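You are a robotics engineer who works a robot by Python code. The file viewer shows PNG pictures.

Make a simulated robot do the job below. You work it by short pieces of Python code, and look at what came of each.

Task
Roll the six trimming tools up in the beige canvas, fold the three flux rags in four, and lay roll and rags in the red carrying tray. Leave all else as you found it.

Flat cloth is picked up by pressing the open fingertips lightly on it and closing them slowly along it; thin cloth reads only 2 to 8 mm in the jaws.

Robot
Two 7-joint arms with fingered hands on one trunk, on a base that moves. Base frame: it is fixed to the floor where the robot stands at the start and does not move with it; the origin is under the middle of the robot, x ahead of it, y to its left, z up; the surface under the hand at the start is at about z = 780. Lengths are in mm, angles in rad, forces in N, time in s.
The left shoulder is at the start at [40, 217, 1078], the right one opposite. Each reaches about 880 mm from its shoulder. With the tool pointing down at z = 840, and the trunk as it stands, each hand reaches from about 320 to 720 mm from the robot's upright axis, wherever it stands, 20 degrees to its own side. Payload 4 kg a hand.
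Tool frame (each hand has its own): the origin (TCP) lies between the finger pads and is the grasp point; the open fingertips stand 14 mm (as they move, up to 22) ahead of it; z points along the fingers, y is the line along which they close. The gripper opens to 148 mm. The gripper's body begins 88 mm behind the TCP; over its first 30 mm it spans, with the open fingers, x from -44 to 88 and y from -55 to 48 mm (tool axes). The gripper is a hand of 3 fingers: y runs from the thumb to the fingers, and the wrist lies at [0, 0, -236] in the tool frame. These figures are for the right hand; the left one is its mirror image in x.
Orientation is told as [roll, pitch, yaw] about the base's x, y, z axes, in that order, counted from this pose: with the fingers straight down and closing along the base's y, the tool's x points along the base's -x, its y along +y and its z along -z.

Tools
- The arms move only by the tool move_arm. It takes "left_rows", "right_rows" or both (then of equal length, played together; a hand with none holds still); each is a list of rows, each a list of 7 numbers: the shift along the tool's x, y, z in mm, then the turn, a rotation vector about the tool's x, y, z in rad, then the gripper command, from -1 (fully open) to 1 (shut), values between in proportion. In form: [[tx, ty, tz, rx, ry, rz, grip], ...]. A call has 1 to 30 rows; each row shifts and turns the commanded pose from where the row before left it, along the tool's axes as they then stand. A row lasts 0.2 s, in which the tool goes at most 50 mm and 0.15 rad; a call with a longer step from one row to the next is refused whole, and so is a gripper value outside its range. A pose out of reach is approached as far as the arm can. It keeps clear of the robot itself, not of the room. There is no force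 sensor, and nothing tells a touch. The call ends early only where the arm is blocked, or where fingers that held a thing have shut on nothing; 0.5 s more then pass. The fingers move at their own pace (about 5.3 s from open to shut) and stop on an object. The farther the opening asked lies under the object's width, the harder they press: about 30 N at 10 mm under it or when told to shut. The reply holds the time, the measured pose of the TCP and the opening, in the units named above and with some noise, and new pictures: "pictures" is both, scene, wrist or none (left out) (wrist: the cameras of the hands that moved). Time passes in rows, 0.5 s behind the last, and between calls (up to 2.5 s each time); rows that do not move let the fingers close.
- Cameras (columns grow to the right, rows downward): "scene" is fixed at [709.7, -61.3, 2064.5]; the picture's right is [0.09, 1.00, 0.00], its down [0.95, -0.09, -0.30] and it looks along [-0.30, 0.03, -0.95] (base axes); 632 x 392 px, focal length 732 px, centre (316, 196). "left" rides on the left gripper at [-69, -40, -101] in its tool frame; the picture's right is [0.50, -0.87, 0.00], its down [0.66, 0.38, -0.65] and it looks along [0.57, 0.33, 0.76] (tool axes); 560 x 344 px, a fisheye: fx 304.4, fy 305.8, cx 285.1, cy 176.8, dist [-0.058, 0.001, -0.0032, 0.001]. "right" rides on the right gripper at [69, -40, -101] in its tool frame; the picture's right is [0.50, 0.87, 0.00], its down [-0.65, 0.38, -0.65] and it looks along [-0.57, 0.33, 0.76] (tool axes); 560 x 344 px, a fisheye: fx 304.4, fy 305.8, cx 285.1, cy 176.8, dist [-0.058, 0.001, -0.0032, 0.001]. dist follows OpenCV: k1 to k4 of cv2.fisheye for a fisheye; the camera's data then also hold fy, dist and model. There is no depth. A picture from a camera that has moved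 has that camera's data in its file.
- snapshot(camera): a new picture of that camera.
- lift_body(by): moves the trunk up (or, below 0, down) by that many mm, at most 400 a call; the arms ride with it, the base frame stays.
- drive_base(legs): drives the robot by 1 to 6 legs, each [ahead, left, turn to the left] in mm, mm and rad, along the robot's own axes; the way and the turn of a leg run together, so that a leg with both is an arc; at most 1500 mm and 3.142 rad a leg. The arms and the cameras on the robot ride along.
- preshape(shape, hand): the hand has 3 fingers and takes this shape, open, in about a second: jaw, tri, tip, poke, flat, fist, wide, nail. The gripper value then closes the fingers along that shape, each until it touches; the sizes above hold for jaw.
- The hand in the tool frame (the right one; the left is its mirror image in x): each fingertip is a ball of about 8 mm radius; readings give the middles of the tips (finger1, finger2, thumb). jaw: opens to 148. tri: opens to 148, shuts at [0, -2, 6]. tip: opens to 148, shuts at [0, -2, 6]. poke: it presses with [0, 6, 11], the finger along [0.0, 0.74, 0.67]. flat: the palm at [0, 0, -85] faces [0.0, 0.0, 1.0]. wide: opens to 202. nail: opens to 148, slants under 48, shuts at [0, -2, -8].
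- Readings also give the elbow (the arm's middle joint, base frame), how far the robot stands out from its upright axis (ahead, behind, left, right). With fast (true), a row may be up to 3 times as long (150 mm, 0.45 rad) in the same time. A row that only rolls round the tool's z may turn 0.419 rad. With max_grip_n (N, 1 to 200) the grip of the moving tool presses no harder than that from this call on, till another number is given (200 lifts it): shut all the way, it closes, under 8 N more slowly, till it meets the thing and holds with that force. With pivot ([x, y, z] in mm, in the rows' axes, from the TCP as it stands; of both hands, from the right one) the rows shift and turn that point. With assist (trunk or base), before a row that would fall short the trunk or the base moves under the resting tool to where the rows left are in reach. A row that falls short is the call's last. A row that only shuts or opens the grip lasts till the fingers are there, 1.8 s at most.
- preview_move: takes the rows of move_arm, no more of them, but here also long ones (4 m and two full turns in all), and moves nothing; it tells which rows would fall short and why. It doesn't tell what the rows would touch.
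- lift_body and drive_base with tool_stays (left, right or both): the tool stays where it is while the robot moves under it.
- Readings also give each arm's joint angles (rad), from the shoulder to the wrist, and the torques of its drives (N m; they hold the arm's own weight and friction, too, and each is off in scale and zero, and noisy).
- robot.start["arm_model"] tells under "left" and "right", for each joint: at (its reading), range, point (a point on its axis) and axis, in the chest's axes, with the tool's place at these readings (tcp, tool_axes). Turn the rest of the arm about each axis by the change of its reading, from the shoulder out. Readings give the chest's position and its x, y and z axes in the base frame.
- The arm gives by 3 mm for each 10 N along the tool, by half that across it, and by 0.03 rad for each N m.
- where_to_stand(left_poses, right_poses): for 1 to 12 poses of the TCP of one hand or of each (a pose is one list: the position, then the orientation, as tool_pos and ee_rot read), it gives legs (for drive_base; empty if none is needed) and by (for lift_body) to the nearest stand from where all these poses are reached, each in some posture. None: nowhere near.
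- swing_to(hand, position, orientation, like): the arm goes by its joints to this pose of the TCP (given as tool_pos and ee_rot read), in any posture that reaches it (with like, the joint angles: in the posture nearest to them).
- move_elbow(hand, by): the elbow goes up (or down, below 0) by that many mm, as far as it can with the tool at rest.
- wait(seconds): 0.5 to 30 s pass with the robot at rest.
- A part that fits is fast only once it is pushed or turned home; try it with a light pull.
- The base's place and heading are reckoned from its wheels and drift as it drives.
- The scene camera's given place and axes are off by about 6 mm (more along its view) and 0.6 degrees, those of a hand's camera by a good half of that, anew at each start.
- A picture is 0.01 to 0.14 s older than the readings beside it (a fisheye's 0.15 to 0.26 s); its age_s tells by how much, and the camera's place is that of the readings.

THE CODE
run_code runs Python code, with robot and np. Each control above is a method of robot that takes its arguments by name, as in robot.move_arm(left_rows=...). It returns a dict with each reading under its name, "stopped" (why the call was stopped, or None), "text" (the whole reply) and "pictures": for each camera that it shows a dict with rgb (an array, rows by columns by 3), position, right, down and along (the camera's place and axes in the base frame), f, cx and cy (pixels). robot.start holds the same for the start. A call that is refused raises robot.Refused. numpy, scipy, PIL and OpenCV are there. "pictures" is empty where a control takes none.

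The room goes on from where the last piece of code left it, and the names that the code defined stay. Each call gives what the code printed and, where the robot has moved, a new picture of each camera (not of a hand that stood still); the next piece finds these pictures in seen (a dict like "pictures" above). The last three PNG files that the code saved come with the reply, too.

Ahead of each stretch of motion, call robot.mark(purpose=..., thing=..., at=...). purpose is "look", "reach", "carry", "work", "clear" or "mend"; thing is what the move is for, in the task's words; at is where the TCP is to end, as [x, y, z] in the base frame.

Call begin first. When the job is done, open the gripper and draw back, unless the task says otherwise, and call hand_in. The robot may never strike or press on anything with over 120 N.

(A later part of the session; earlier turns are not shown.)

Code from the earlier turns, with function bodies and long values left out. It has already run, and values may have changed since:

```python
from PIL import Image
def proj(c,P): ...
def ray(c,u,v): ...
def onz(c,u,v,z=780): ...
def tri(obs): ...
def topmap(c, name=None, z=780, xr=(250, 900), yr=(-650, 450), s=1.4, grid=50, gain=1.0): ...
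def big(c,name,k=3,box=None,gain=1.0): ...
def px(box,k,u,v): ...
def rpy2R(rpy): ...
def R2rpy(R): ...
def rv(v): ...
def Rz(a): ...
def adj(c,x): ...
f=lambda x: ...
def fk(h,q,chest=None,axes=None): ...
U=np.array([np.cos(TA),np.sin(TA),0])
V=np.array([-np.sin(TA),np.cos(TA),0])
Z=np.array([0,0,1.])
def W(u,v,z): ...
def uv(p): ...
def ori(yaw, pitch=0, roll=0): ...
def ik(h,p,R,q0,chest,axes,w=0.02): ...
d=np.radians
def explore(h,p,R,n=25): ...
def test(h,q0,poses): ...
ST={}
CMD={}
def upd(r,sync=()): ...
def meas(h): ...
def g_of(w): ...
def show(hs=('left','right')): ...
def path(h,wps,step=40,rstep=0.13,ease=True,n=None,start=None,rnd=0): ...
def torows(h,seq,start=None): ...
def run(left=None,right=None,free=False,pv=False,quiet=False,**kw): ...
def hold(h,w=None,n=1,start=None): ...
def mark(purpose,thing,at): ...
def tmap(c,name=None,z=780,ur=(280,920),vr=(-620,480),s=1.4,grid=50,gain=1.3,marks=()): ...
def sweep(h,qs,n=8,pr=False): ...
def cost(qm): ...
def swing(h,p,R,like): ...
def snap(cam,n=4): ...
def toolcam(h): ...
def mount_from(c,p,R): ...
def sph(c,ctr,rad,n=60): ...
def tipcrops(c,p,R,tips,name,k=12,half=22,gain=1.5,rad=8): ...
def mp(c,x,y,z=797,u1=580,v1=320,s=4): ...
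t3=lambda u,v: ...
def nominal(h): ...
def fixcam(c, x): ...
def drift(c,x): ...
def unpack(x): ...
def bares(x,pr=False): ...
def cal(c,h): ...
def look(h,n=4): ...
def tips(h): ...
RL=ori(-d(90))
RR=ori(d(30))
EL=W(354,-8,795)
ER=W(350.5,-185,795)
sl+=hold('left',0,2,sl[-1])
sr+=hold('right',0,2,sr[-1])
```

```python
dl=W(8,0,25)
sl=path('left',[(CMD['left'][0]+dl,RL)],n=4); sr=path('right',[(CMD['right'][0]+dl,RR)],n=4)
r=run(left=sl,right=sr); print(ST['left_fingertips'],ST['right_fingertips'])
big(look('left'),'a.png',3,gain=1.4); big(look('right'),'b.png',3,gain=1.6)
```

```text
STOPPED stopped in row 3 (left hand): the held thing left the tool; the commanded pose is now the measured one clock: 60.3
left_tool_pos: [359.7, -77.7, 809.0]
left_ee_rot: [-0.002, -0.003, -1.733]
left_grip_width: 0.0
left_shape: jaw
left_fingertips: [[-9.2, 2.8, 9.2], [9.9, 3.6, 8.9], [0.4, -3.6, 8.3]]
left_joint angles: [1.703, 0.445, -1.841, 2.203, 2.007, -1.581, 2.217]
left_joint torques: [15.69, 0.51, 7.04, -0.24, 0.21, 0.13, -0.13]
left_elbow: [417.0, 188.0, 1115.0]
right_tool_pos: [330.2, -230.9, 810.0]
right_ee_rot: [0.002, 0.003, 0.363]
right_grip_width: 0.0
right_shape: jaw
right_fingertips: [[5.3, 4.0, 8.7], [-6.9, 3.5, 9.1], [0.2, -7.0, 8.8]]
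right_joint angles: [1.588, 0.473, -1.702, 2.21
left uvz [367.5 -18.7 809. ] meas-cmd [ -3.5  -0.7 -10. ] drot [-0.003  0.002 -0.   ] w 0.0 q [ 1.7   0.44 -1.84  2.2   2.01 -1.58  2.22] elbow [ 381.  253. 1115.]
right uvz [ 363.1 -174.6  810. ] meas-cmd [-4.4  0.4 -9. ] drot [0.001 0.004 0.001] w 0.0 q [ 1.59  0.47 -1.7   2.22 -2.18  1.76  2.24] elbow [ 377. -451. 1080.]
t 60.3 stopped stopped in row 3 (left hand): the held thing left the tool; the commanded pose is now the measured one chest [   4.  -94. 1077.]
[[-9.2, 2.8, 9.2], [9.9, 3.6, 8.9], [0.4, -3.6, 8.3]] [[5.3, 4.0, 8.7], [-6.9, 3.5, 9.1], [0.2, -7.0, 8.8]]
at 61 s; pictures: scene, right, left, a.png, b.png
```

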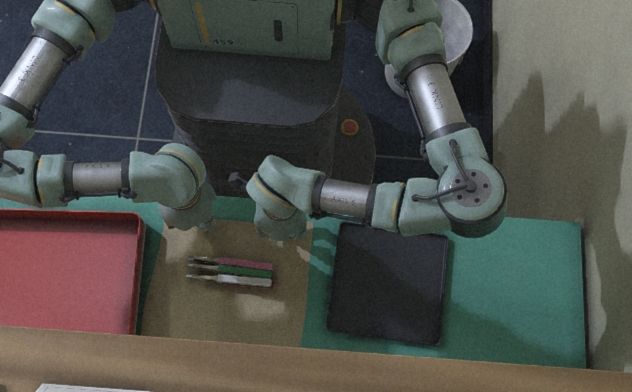

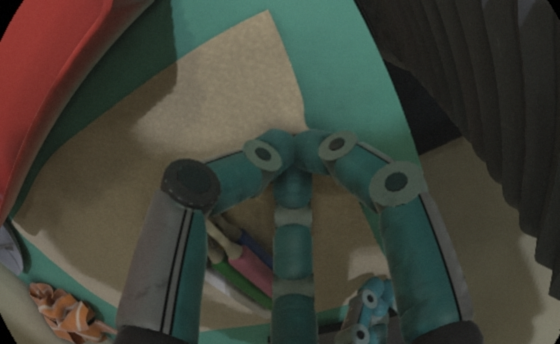

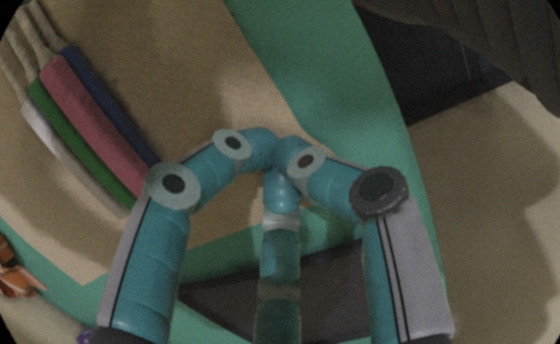

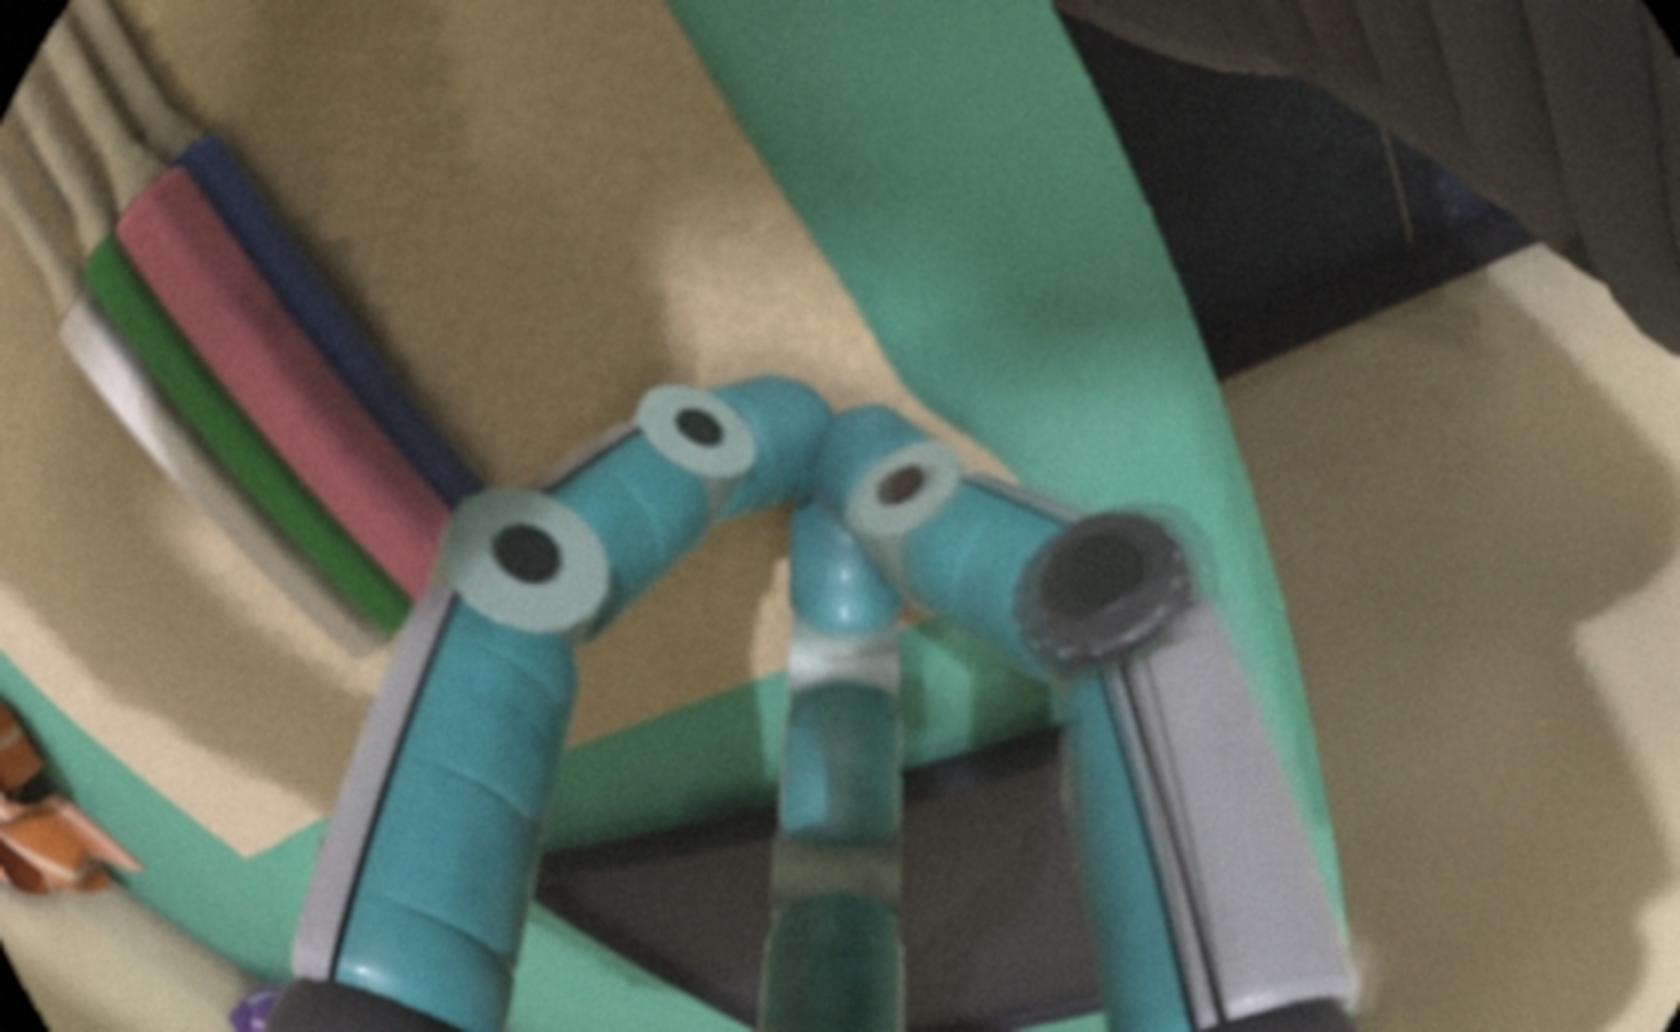

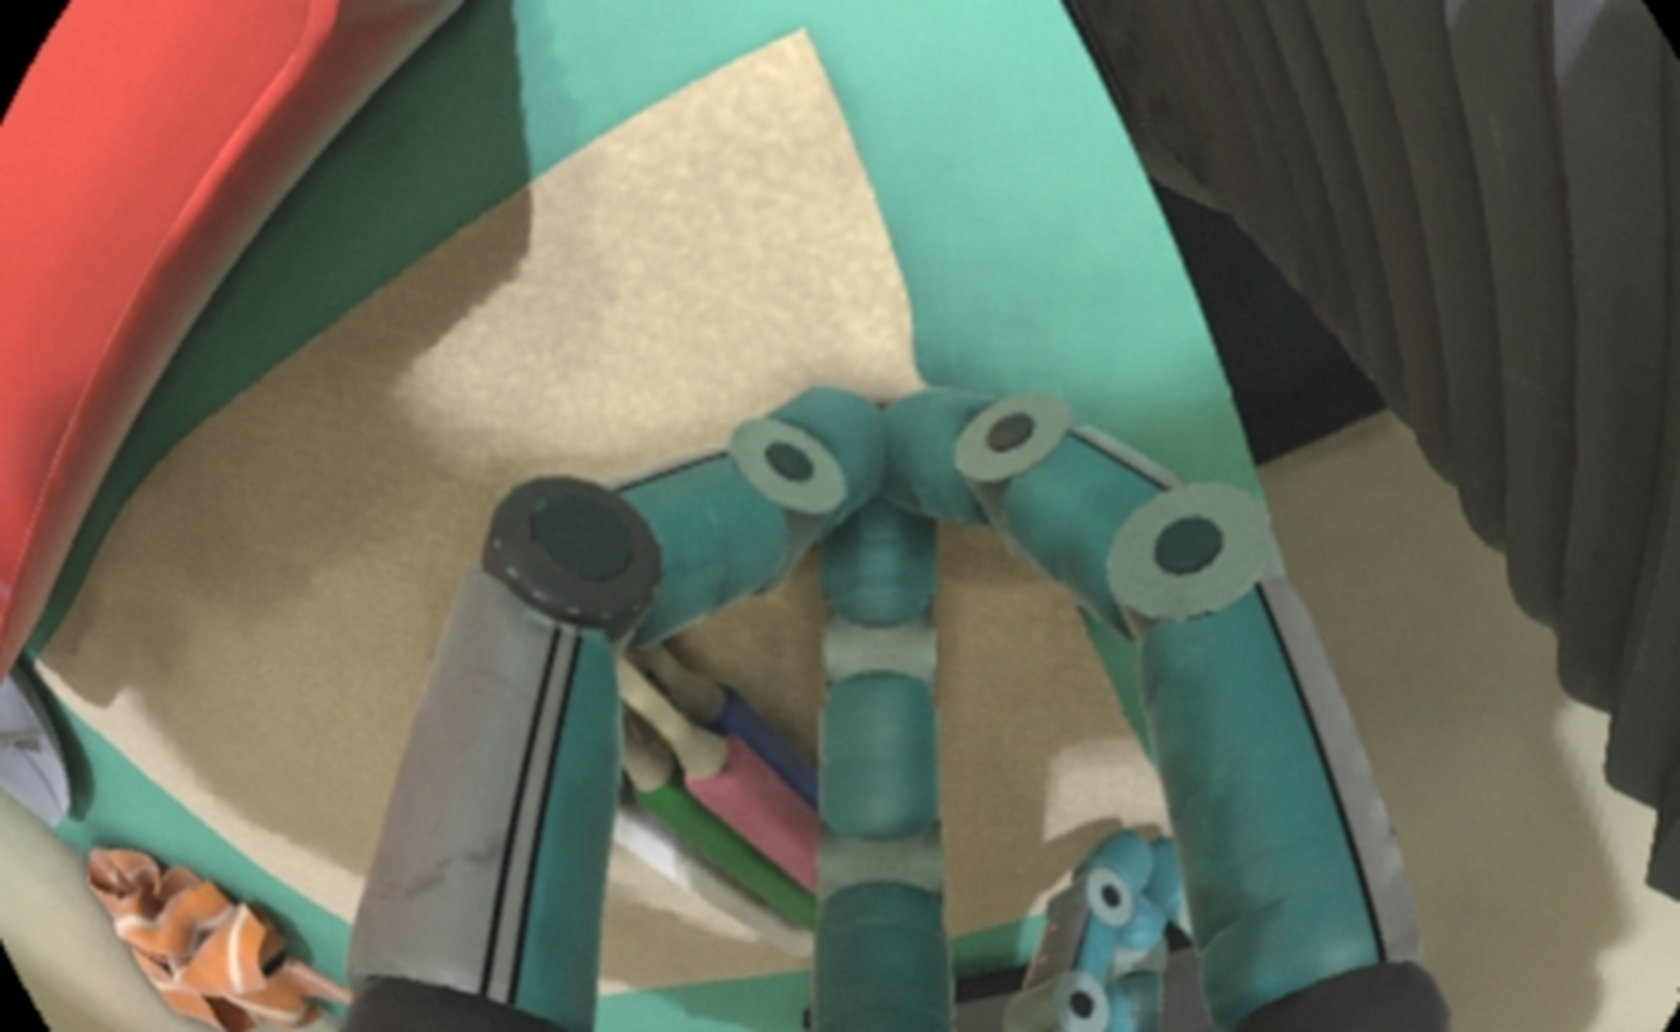

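```python
s_=look('scene',6); l_=look('left',1); r_=look('right',1)
tmap(s_,'a.png',z=790,ur=(300,580),vr=(-290,90),s=4,grid=20,gain=1.6)
big(l_,'b.png',5,(0,0,280,300),gain=1.9); big(r_,'c.png',8,(170,190,300,330),gain=2.2)
```

```text
at 61 s; pictures: a.png, b.png, c.png
```

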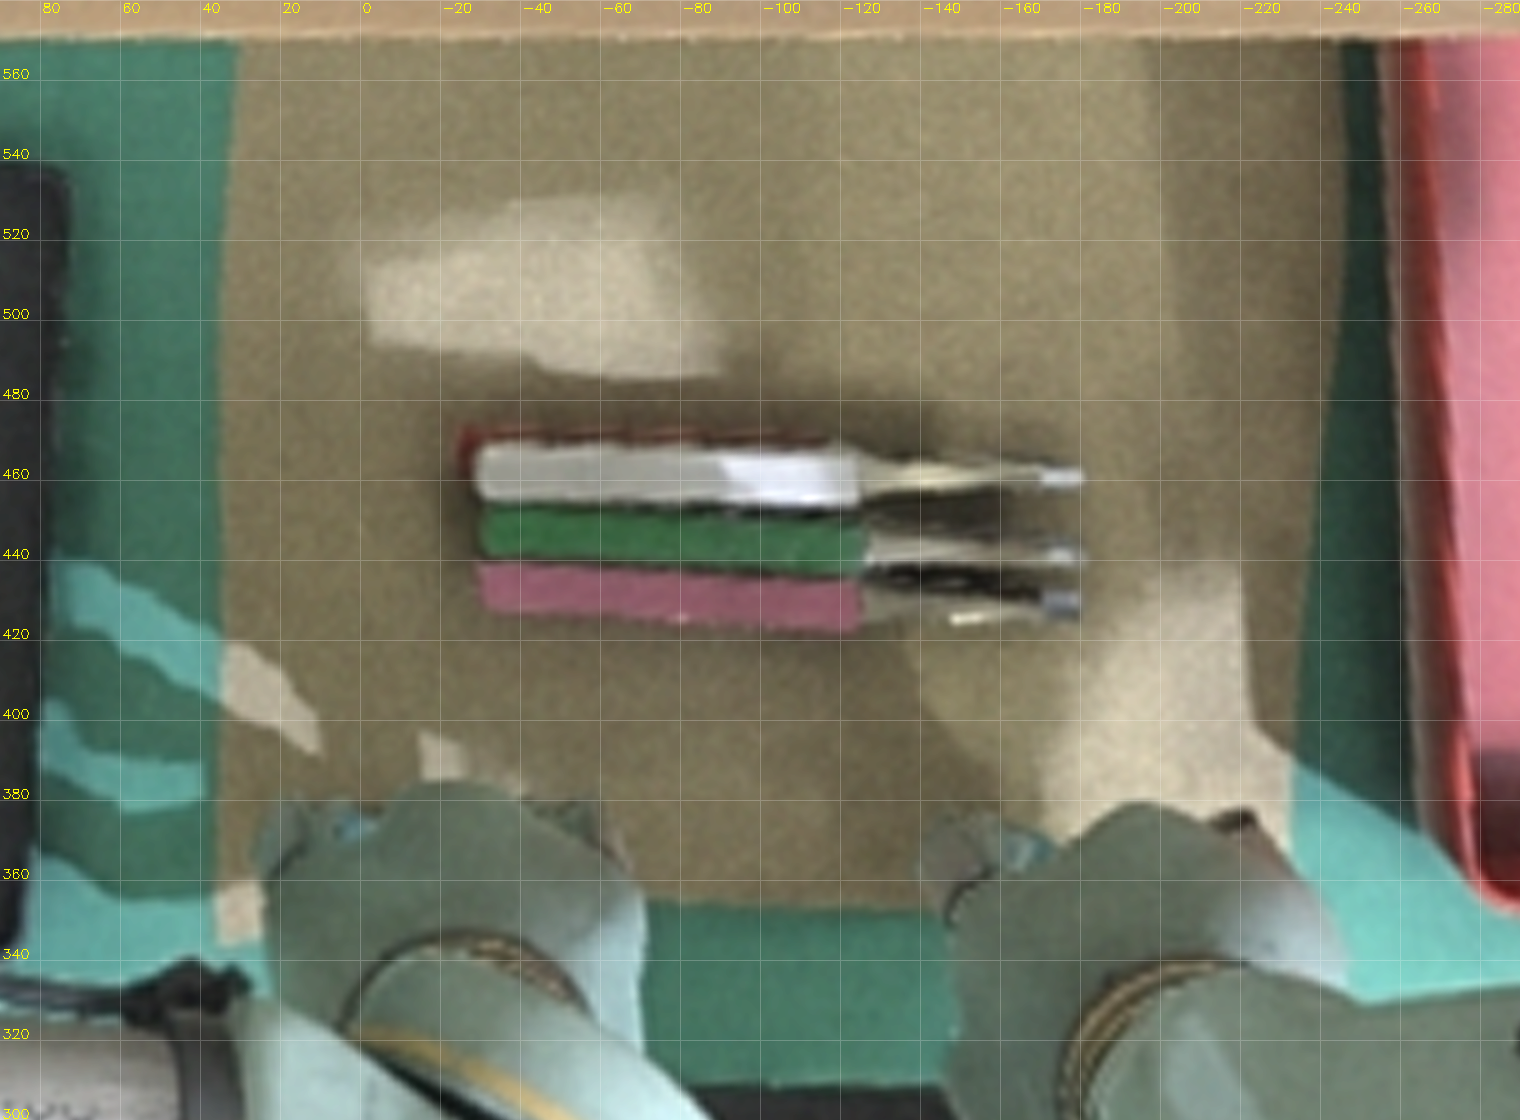

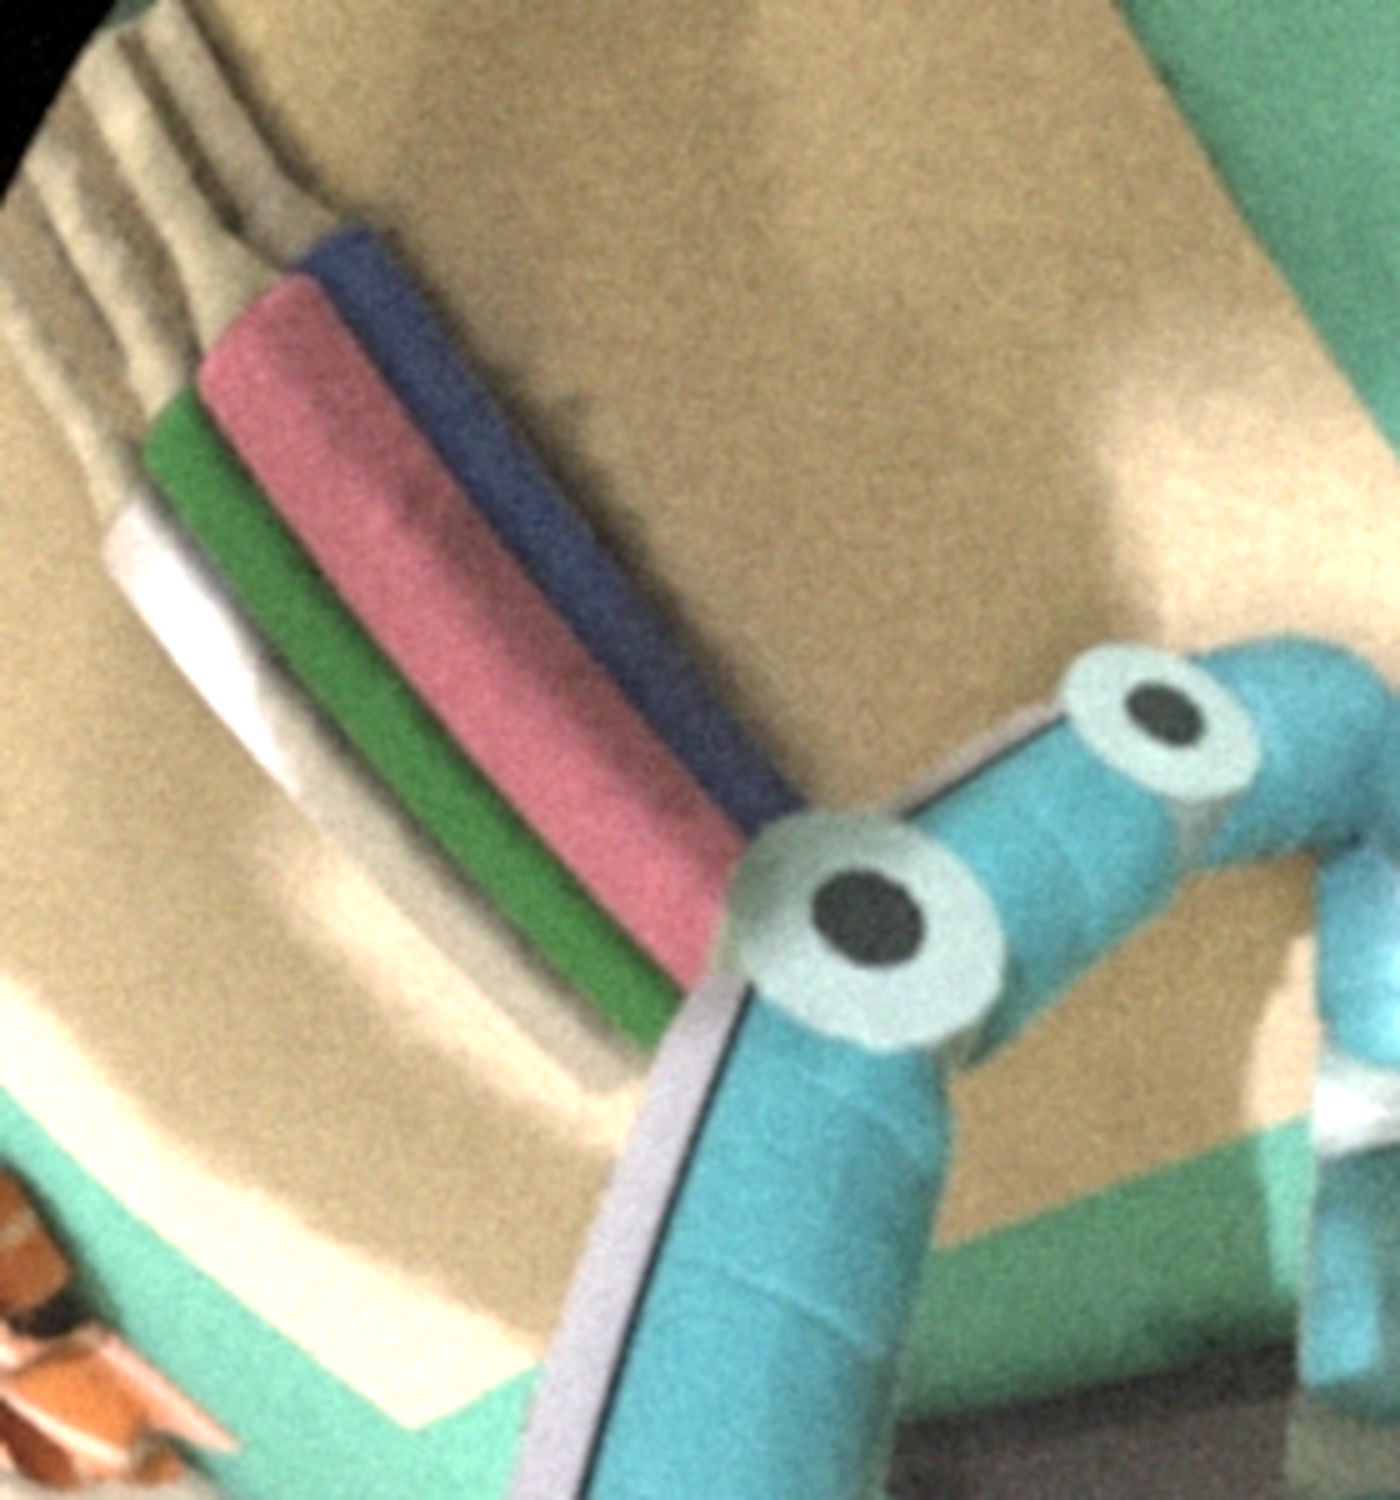

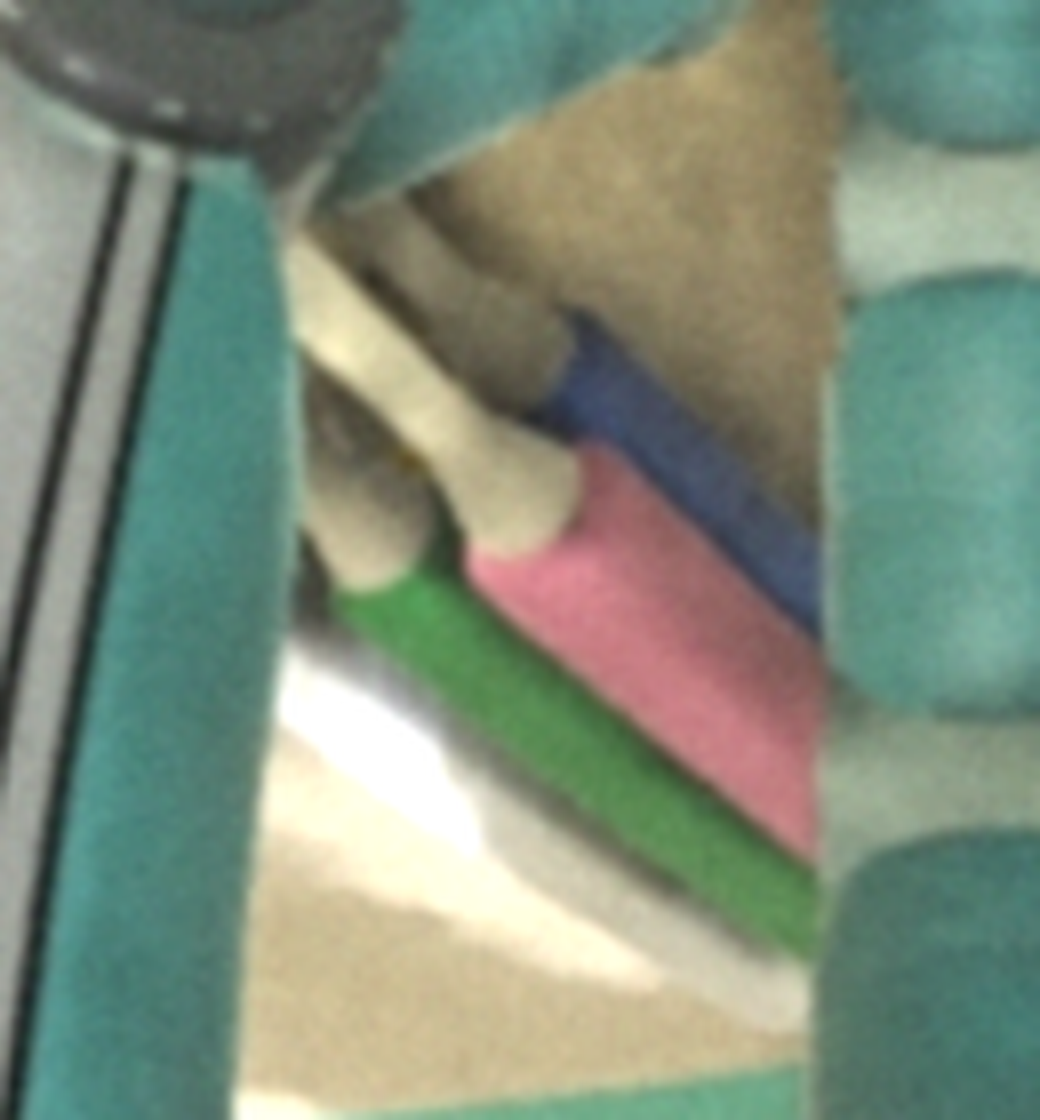

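```python
EL=W(353,-16,793); ER=W(351,-180,793)
mark('mend','beige canvas',EL)
sl=path('left',[(EL+Z*14,RL,78)],n=14,ease=False); sr=path('right',[(ER+Z*14,RR,78)],n=14,ease=False)
sl+=path('left',[(EL,RL,78)],n=3,start=sl[-1])
r=run(left=sl,right=sr); print(tips('left').round(1),ST['left_fingertips'],ST['left_joint torques'])
C0=look('left'); D0=look('right')
sl=path('left',[(EL+U*5,RL,58)],n=6,ease=False); sl+=path('left',[(EL+U*10,RL,38)],n=6,ease=False,start=sl[-1])
r=run(left=sl,max_grip_n=25); print(tips('left').round(1),ST['left_fingertips'],ST['left_joint torques'])
C1=look('left'); D1=look('right')
big(C0,'a.png',2,gain=1.6); big(C1,'b.png',3,gain=1.6); big(D1,'c.png',3,gain=1.8)
```

```text
left uvz [354.  -16.2 795.4] meas-cmd [ 1.  -0.2  2.4] drot [-0.003 -0.001 -0.   ] w 77.9 q [ 1.68  0.44 -1.87  2.25  1.94 -1.57  2.27] elbow [ 382.  253. 1105.]
right uvz [ 351.4 -180.   807.2] meas-cmd [0.4 0.  0.2] drot [0.001 0.003 0.001] w 77.8 q [ 1.58  0.49 -1.7   2.26 -2.2   1.77  2.28] elbow [ 376. -456. 1076.]
t 65.4 stopped None chest [   4.  -94. 1077.]
[[377.  -55.7 790.4]
 [376.8  24.3 790.3]
 [306.8 -17.  789.2]] [[-39.5, 23.0, 5.2], [40.5, 22.8, 5.0], [-0.8, -47.2, 6.1]] [14.02, -1.17, 4.46, 0.6, 0.17, 0.3, -0.03]
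left uvz [361.5 -16.6 795.3] meas-cmd [-1.5 -0.6  2.3] drot [-0.002  0.003 -0.002] w 40.1 q [ 1.68  0.45 -1.86  2.22  1.96 -1.57  2.23] elbow [ 382.  254. 1105.]
t 70.9 stopped None chest [   4.  -94. 1077.]
[[375.8 -40.7 789.9]
 [374.    6.  790.6]
 [334.3 -16.6 789.5]] [[-24.0, 14.4, 5.4], [22.6, 12.5, 4.6], [0.0, -27.2, 5.9]] [14.26, 1.24, 5.23, -0.34, -0.46, -0.19, -0.04]
at 71 s; pictures: scene, right, left, a.png, b.png, c.png
```

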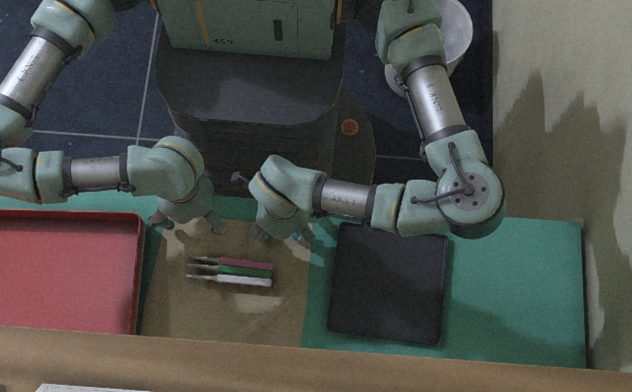

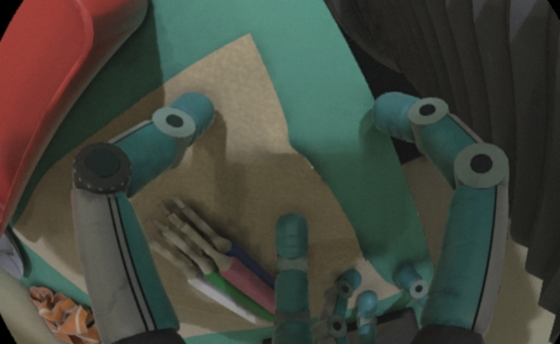

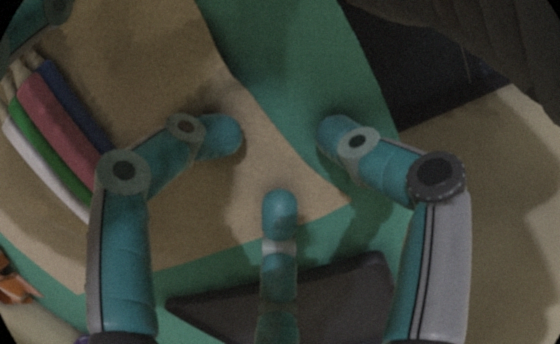

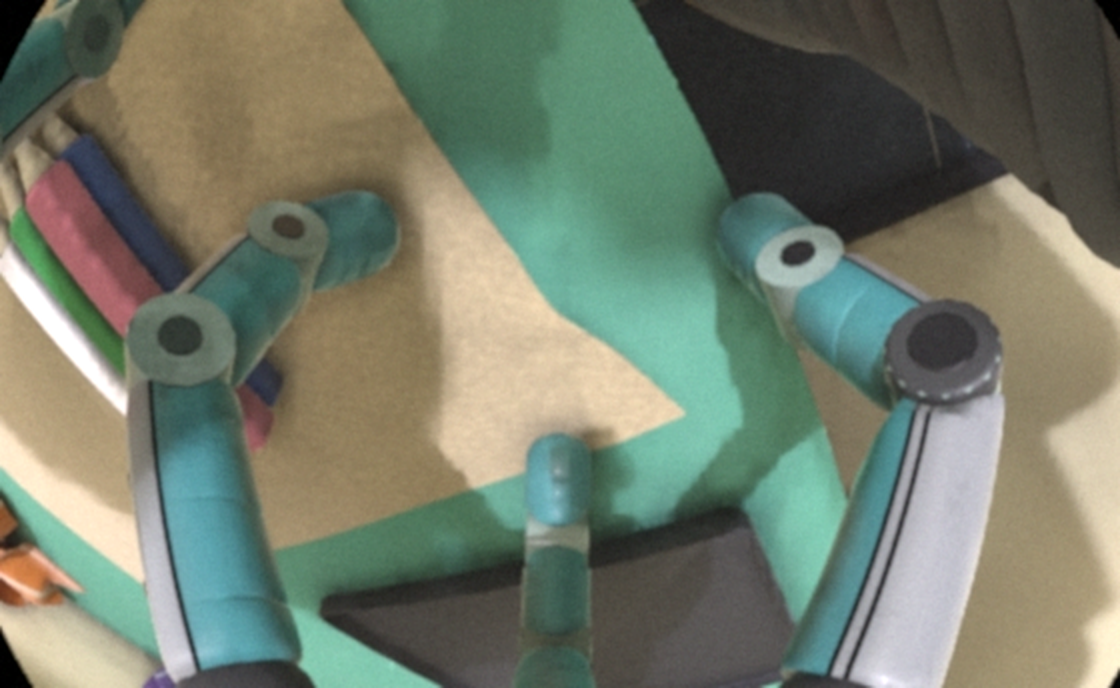

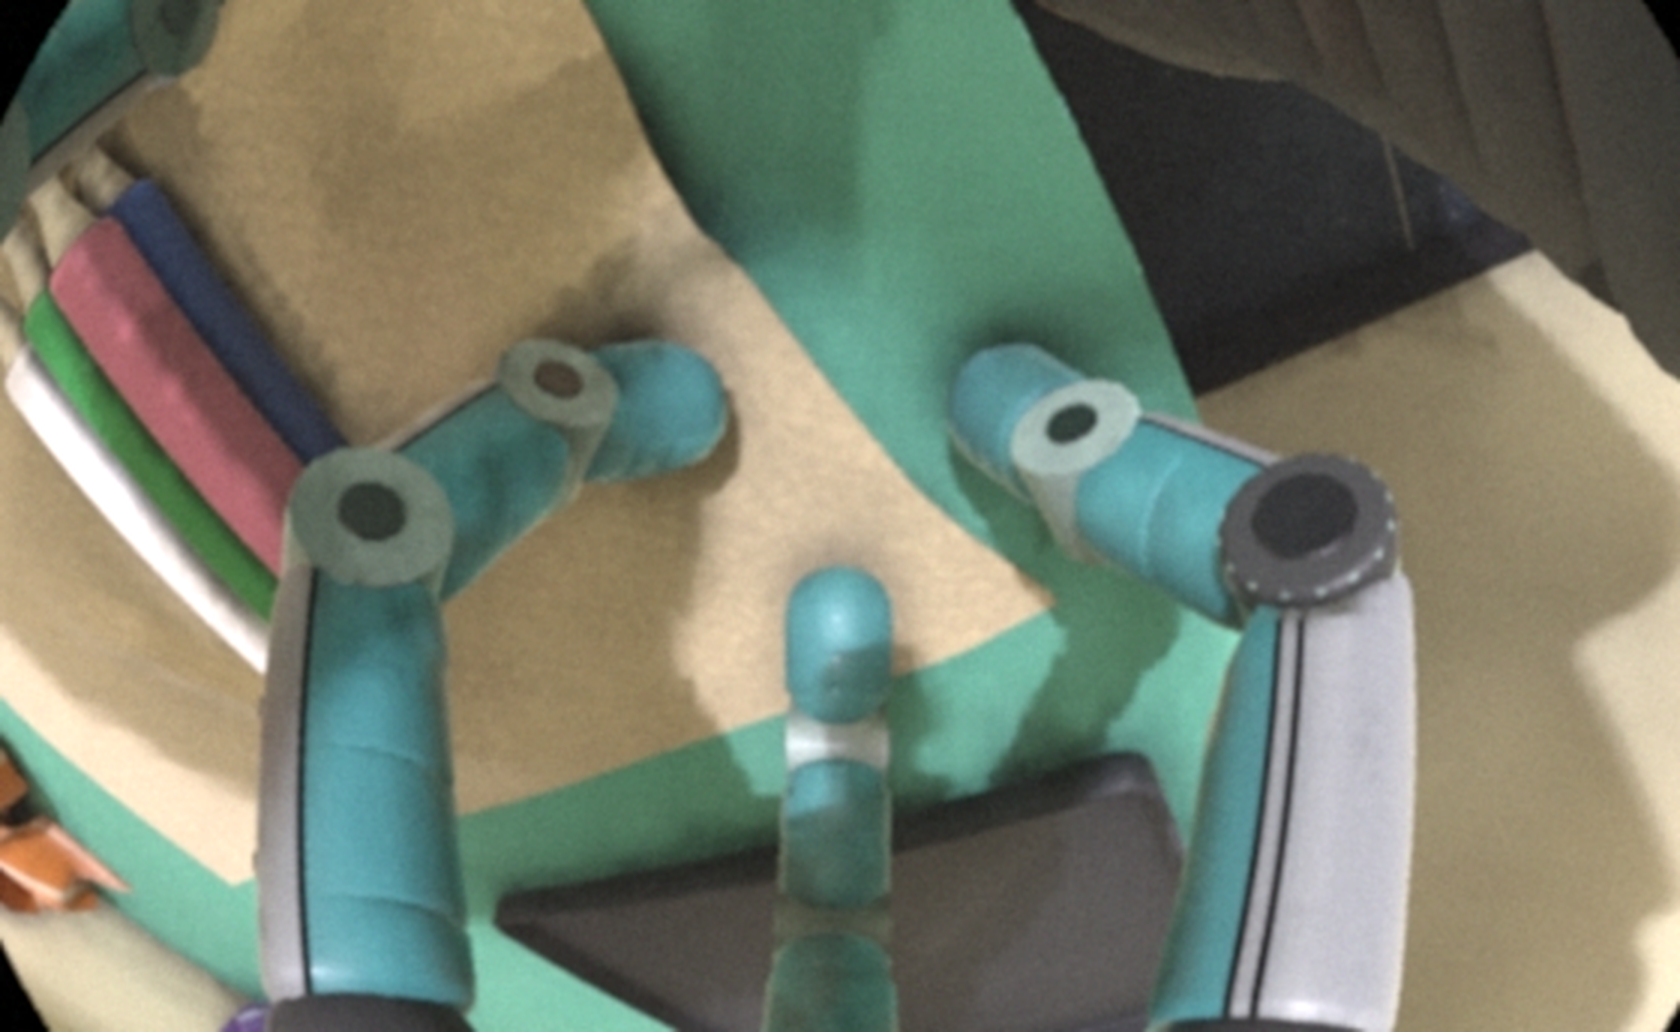

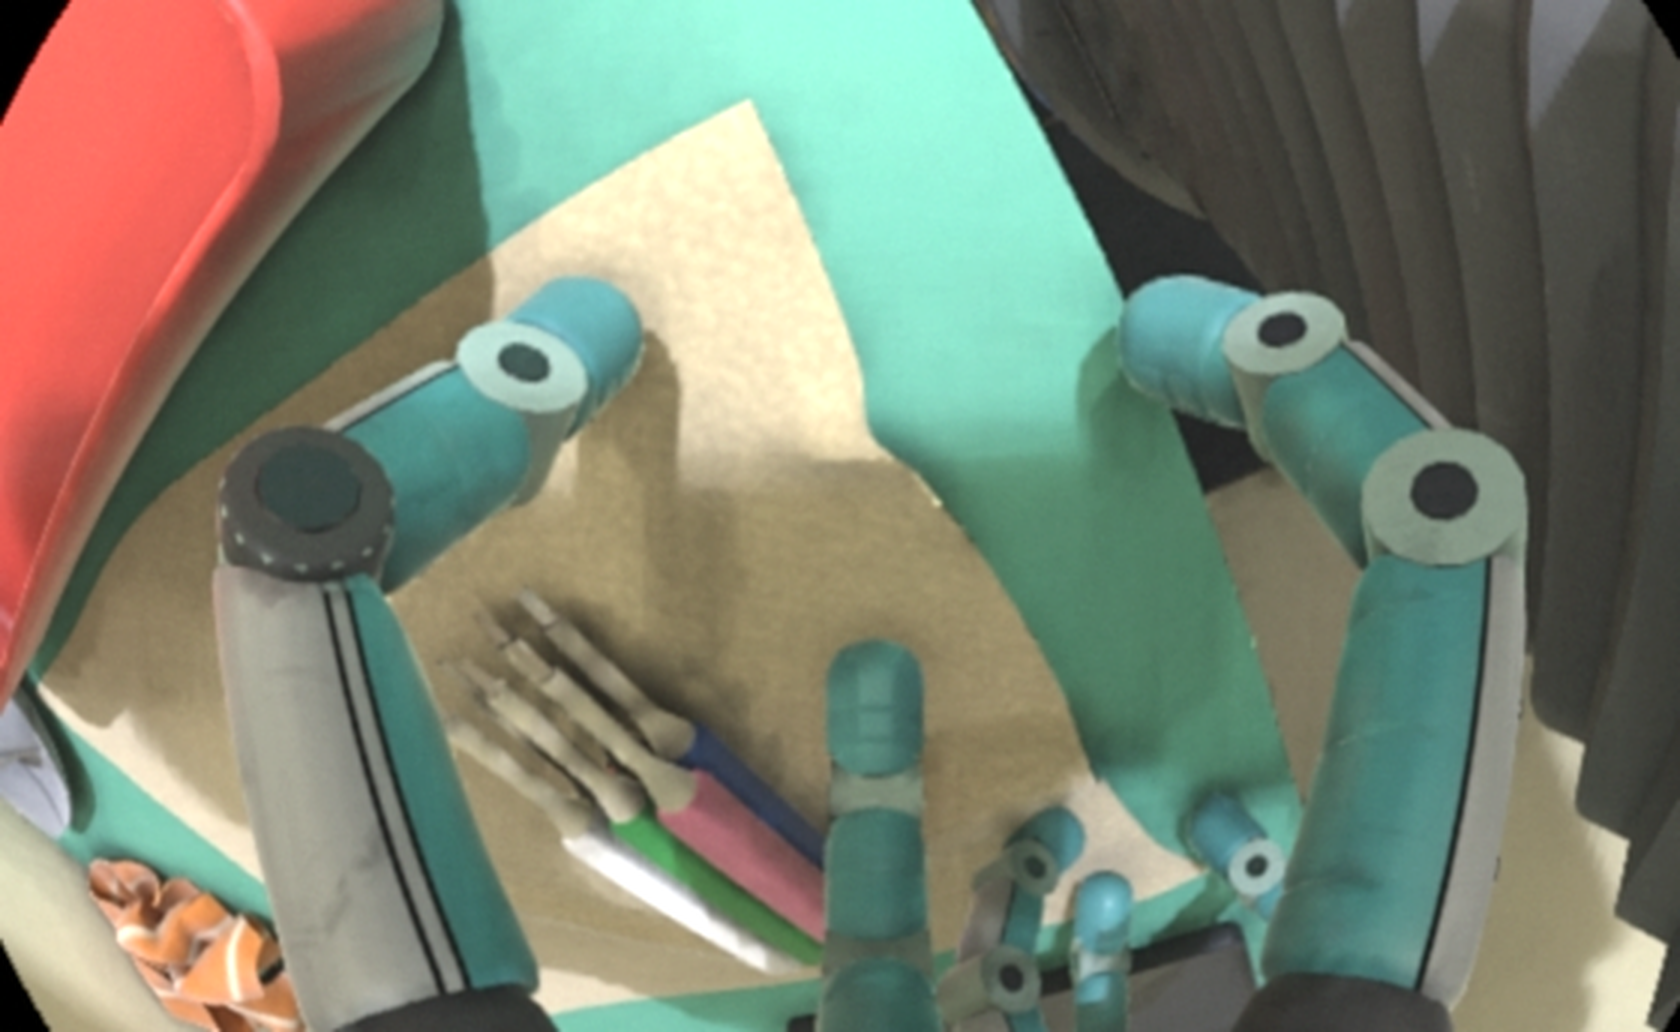

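```python
a=tmap(C0,z=782,ur=(310,440),vr=(-140,70),s=4,grid=20,gain=1.7); b=tmap(C1,z=782,ur=(310,440),vr=(-140,70),s=4,grid=20,gain=1.7)
Image.fromarray(np.vstack([a,b])).save('a.png')
a=tmap(D0,z=782,ur=(310,440),vr=(-260,70),s=4,grid=20,gain=1.7); b=tmap(D1,z=782,ur=(310,440),vr=(-260,70),s=4,grid=20,gain=1.7)
Image.fromarray(np.vstack([a,b])).save('b.png')
```

```text
at 71 s; pictures: a.png, b.png
```

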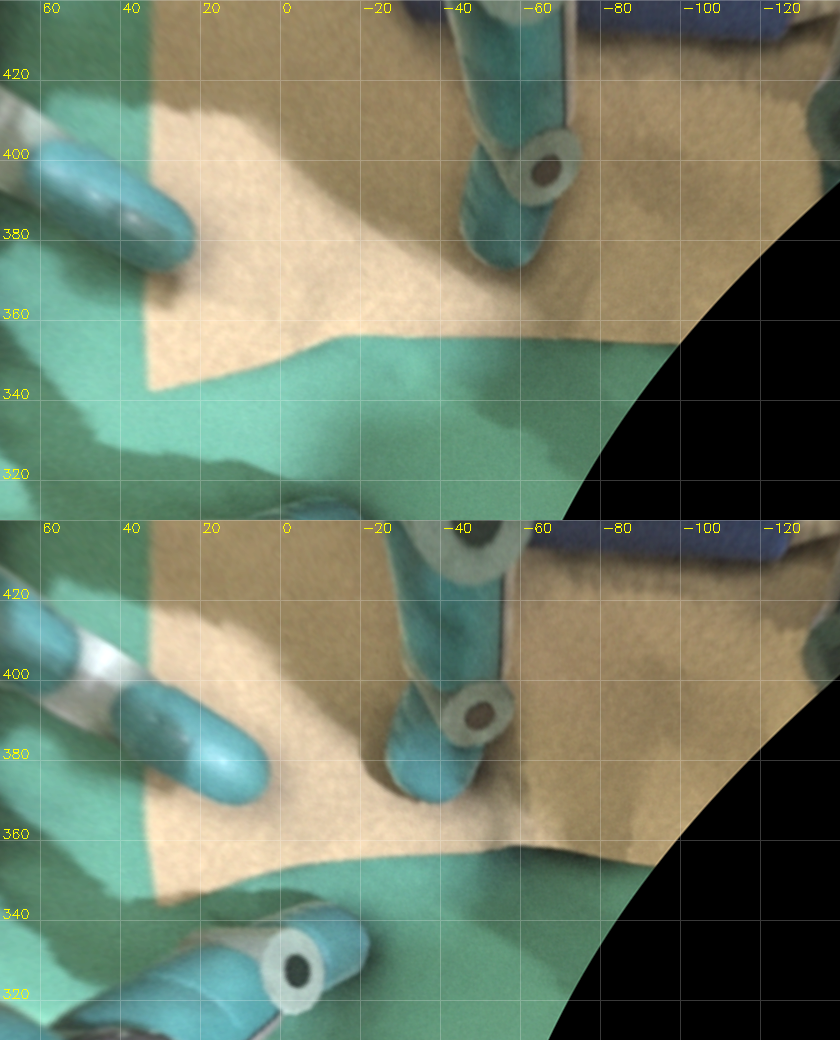

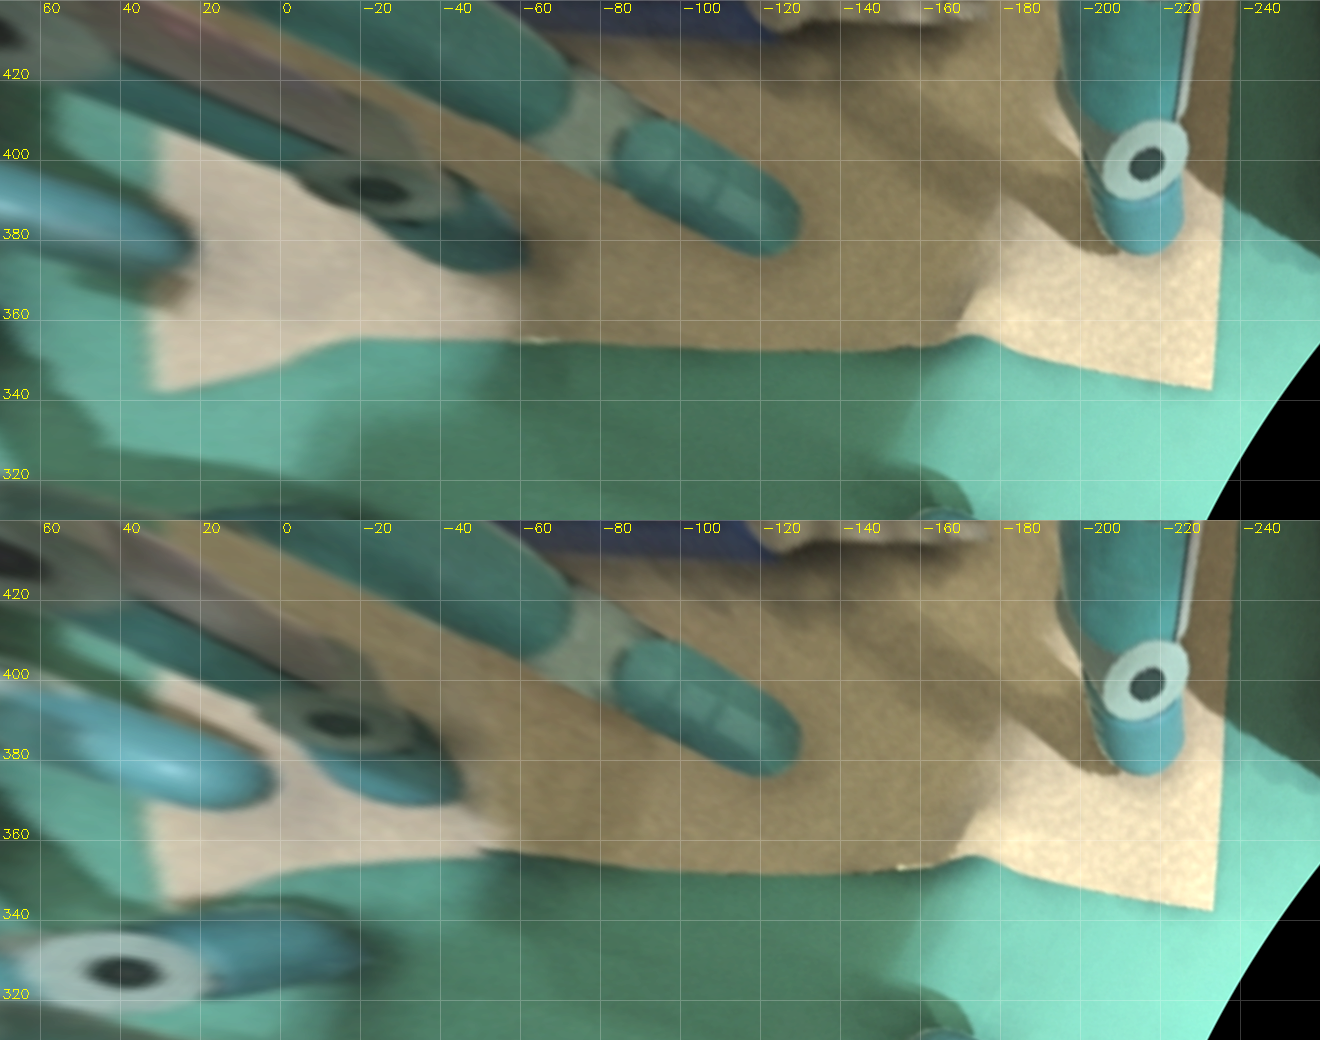

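```python
def slowclose(h,p0,p1,R,w0,w1,n):
    return [(p0+(p1-p0)*(i+1)/n+Z*0.02*(i%2),R,g_of(w0+(w1-w0)*(i+1)/n)) for i in range(n)]
ER=W(351,-180,795.8)
mark('mend','beige canvas',ER)
sr=path('right',[(ER,RR,78)],n=3)
r=run(right=sr); print(tips('right').round(1),ST['right_fingertips'],ST['right_joint torques'])
sr=slowclose('right',ER,ER+U*10,RR,78,38,13)
r=run(right=sr,max_grip_n=25); print(tips('right').round(1),ST['right_fingertips'],ST['right_joint torques'])
D2=look('right')
big(D2,'a.png',3,gain=1.8)
tmap(D2,'b.png',z=782,ur=(310,440),vr=(-260,70),s=4,grid=20,gain=1.7);
```

```text
right uvz [ 351.5 -179.7  796.4] meas-cmd [0.5 0.3 0.6] drot [0.001 0.003 0.001] w 77.8 q [ 1.56  0.48 -1.72  2.26 -2.22  1.76  2.28] elbow [ 375. -455. 1069.]
t 72.0 stopped None chest [   4.  -94. 1077.]
[[ 304.5 -180.3  789.5]
 [ 374.8 -138.   789.9]
 [ 375.5 -219.8  789.6]] [[40.9, 23.0, 7.0], [-41.1, 24.3, 6.5], [-0.7, -46.8, 6.7]] [16.03, -1.45, 7.08, 0.41, -0.2, 0.18, 0.04]
right uvz [ 361.9 -179.8  796. ] meas-cmd [0.9 0.2 0.2] drot [0.001 0.004 0.001] w 37.3 q [ 1.56  0.49 -1.72  2.22 -2.21  1.75  2.24] elbow [ 375. -457. 1070.]
t 75.8 stopped None chest [   4.  -94. 1077.]
[[ 335.7 -179.8  789.7]
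 [ 375.7 -156.7  789.7]
 [ 375.3 -203.   789.6]] [[22.7, 13.1, 6.4], [-23.5, 13.1, 6.3], [0.0, -26.8, 6.3]] [16.71, -0.93, 6.85, 0.39, -0.24, 0.2, 0.02]
at 76 s; pictures: scene, right, a.png, b.png
```

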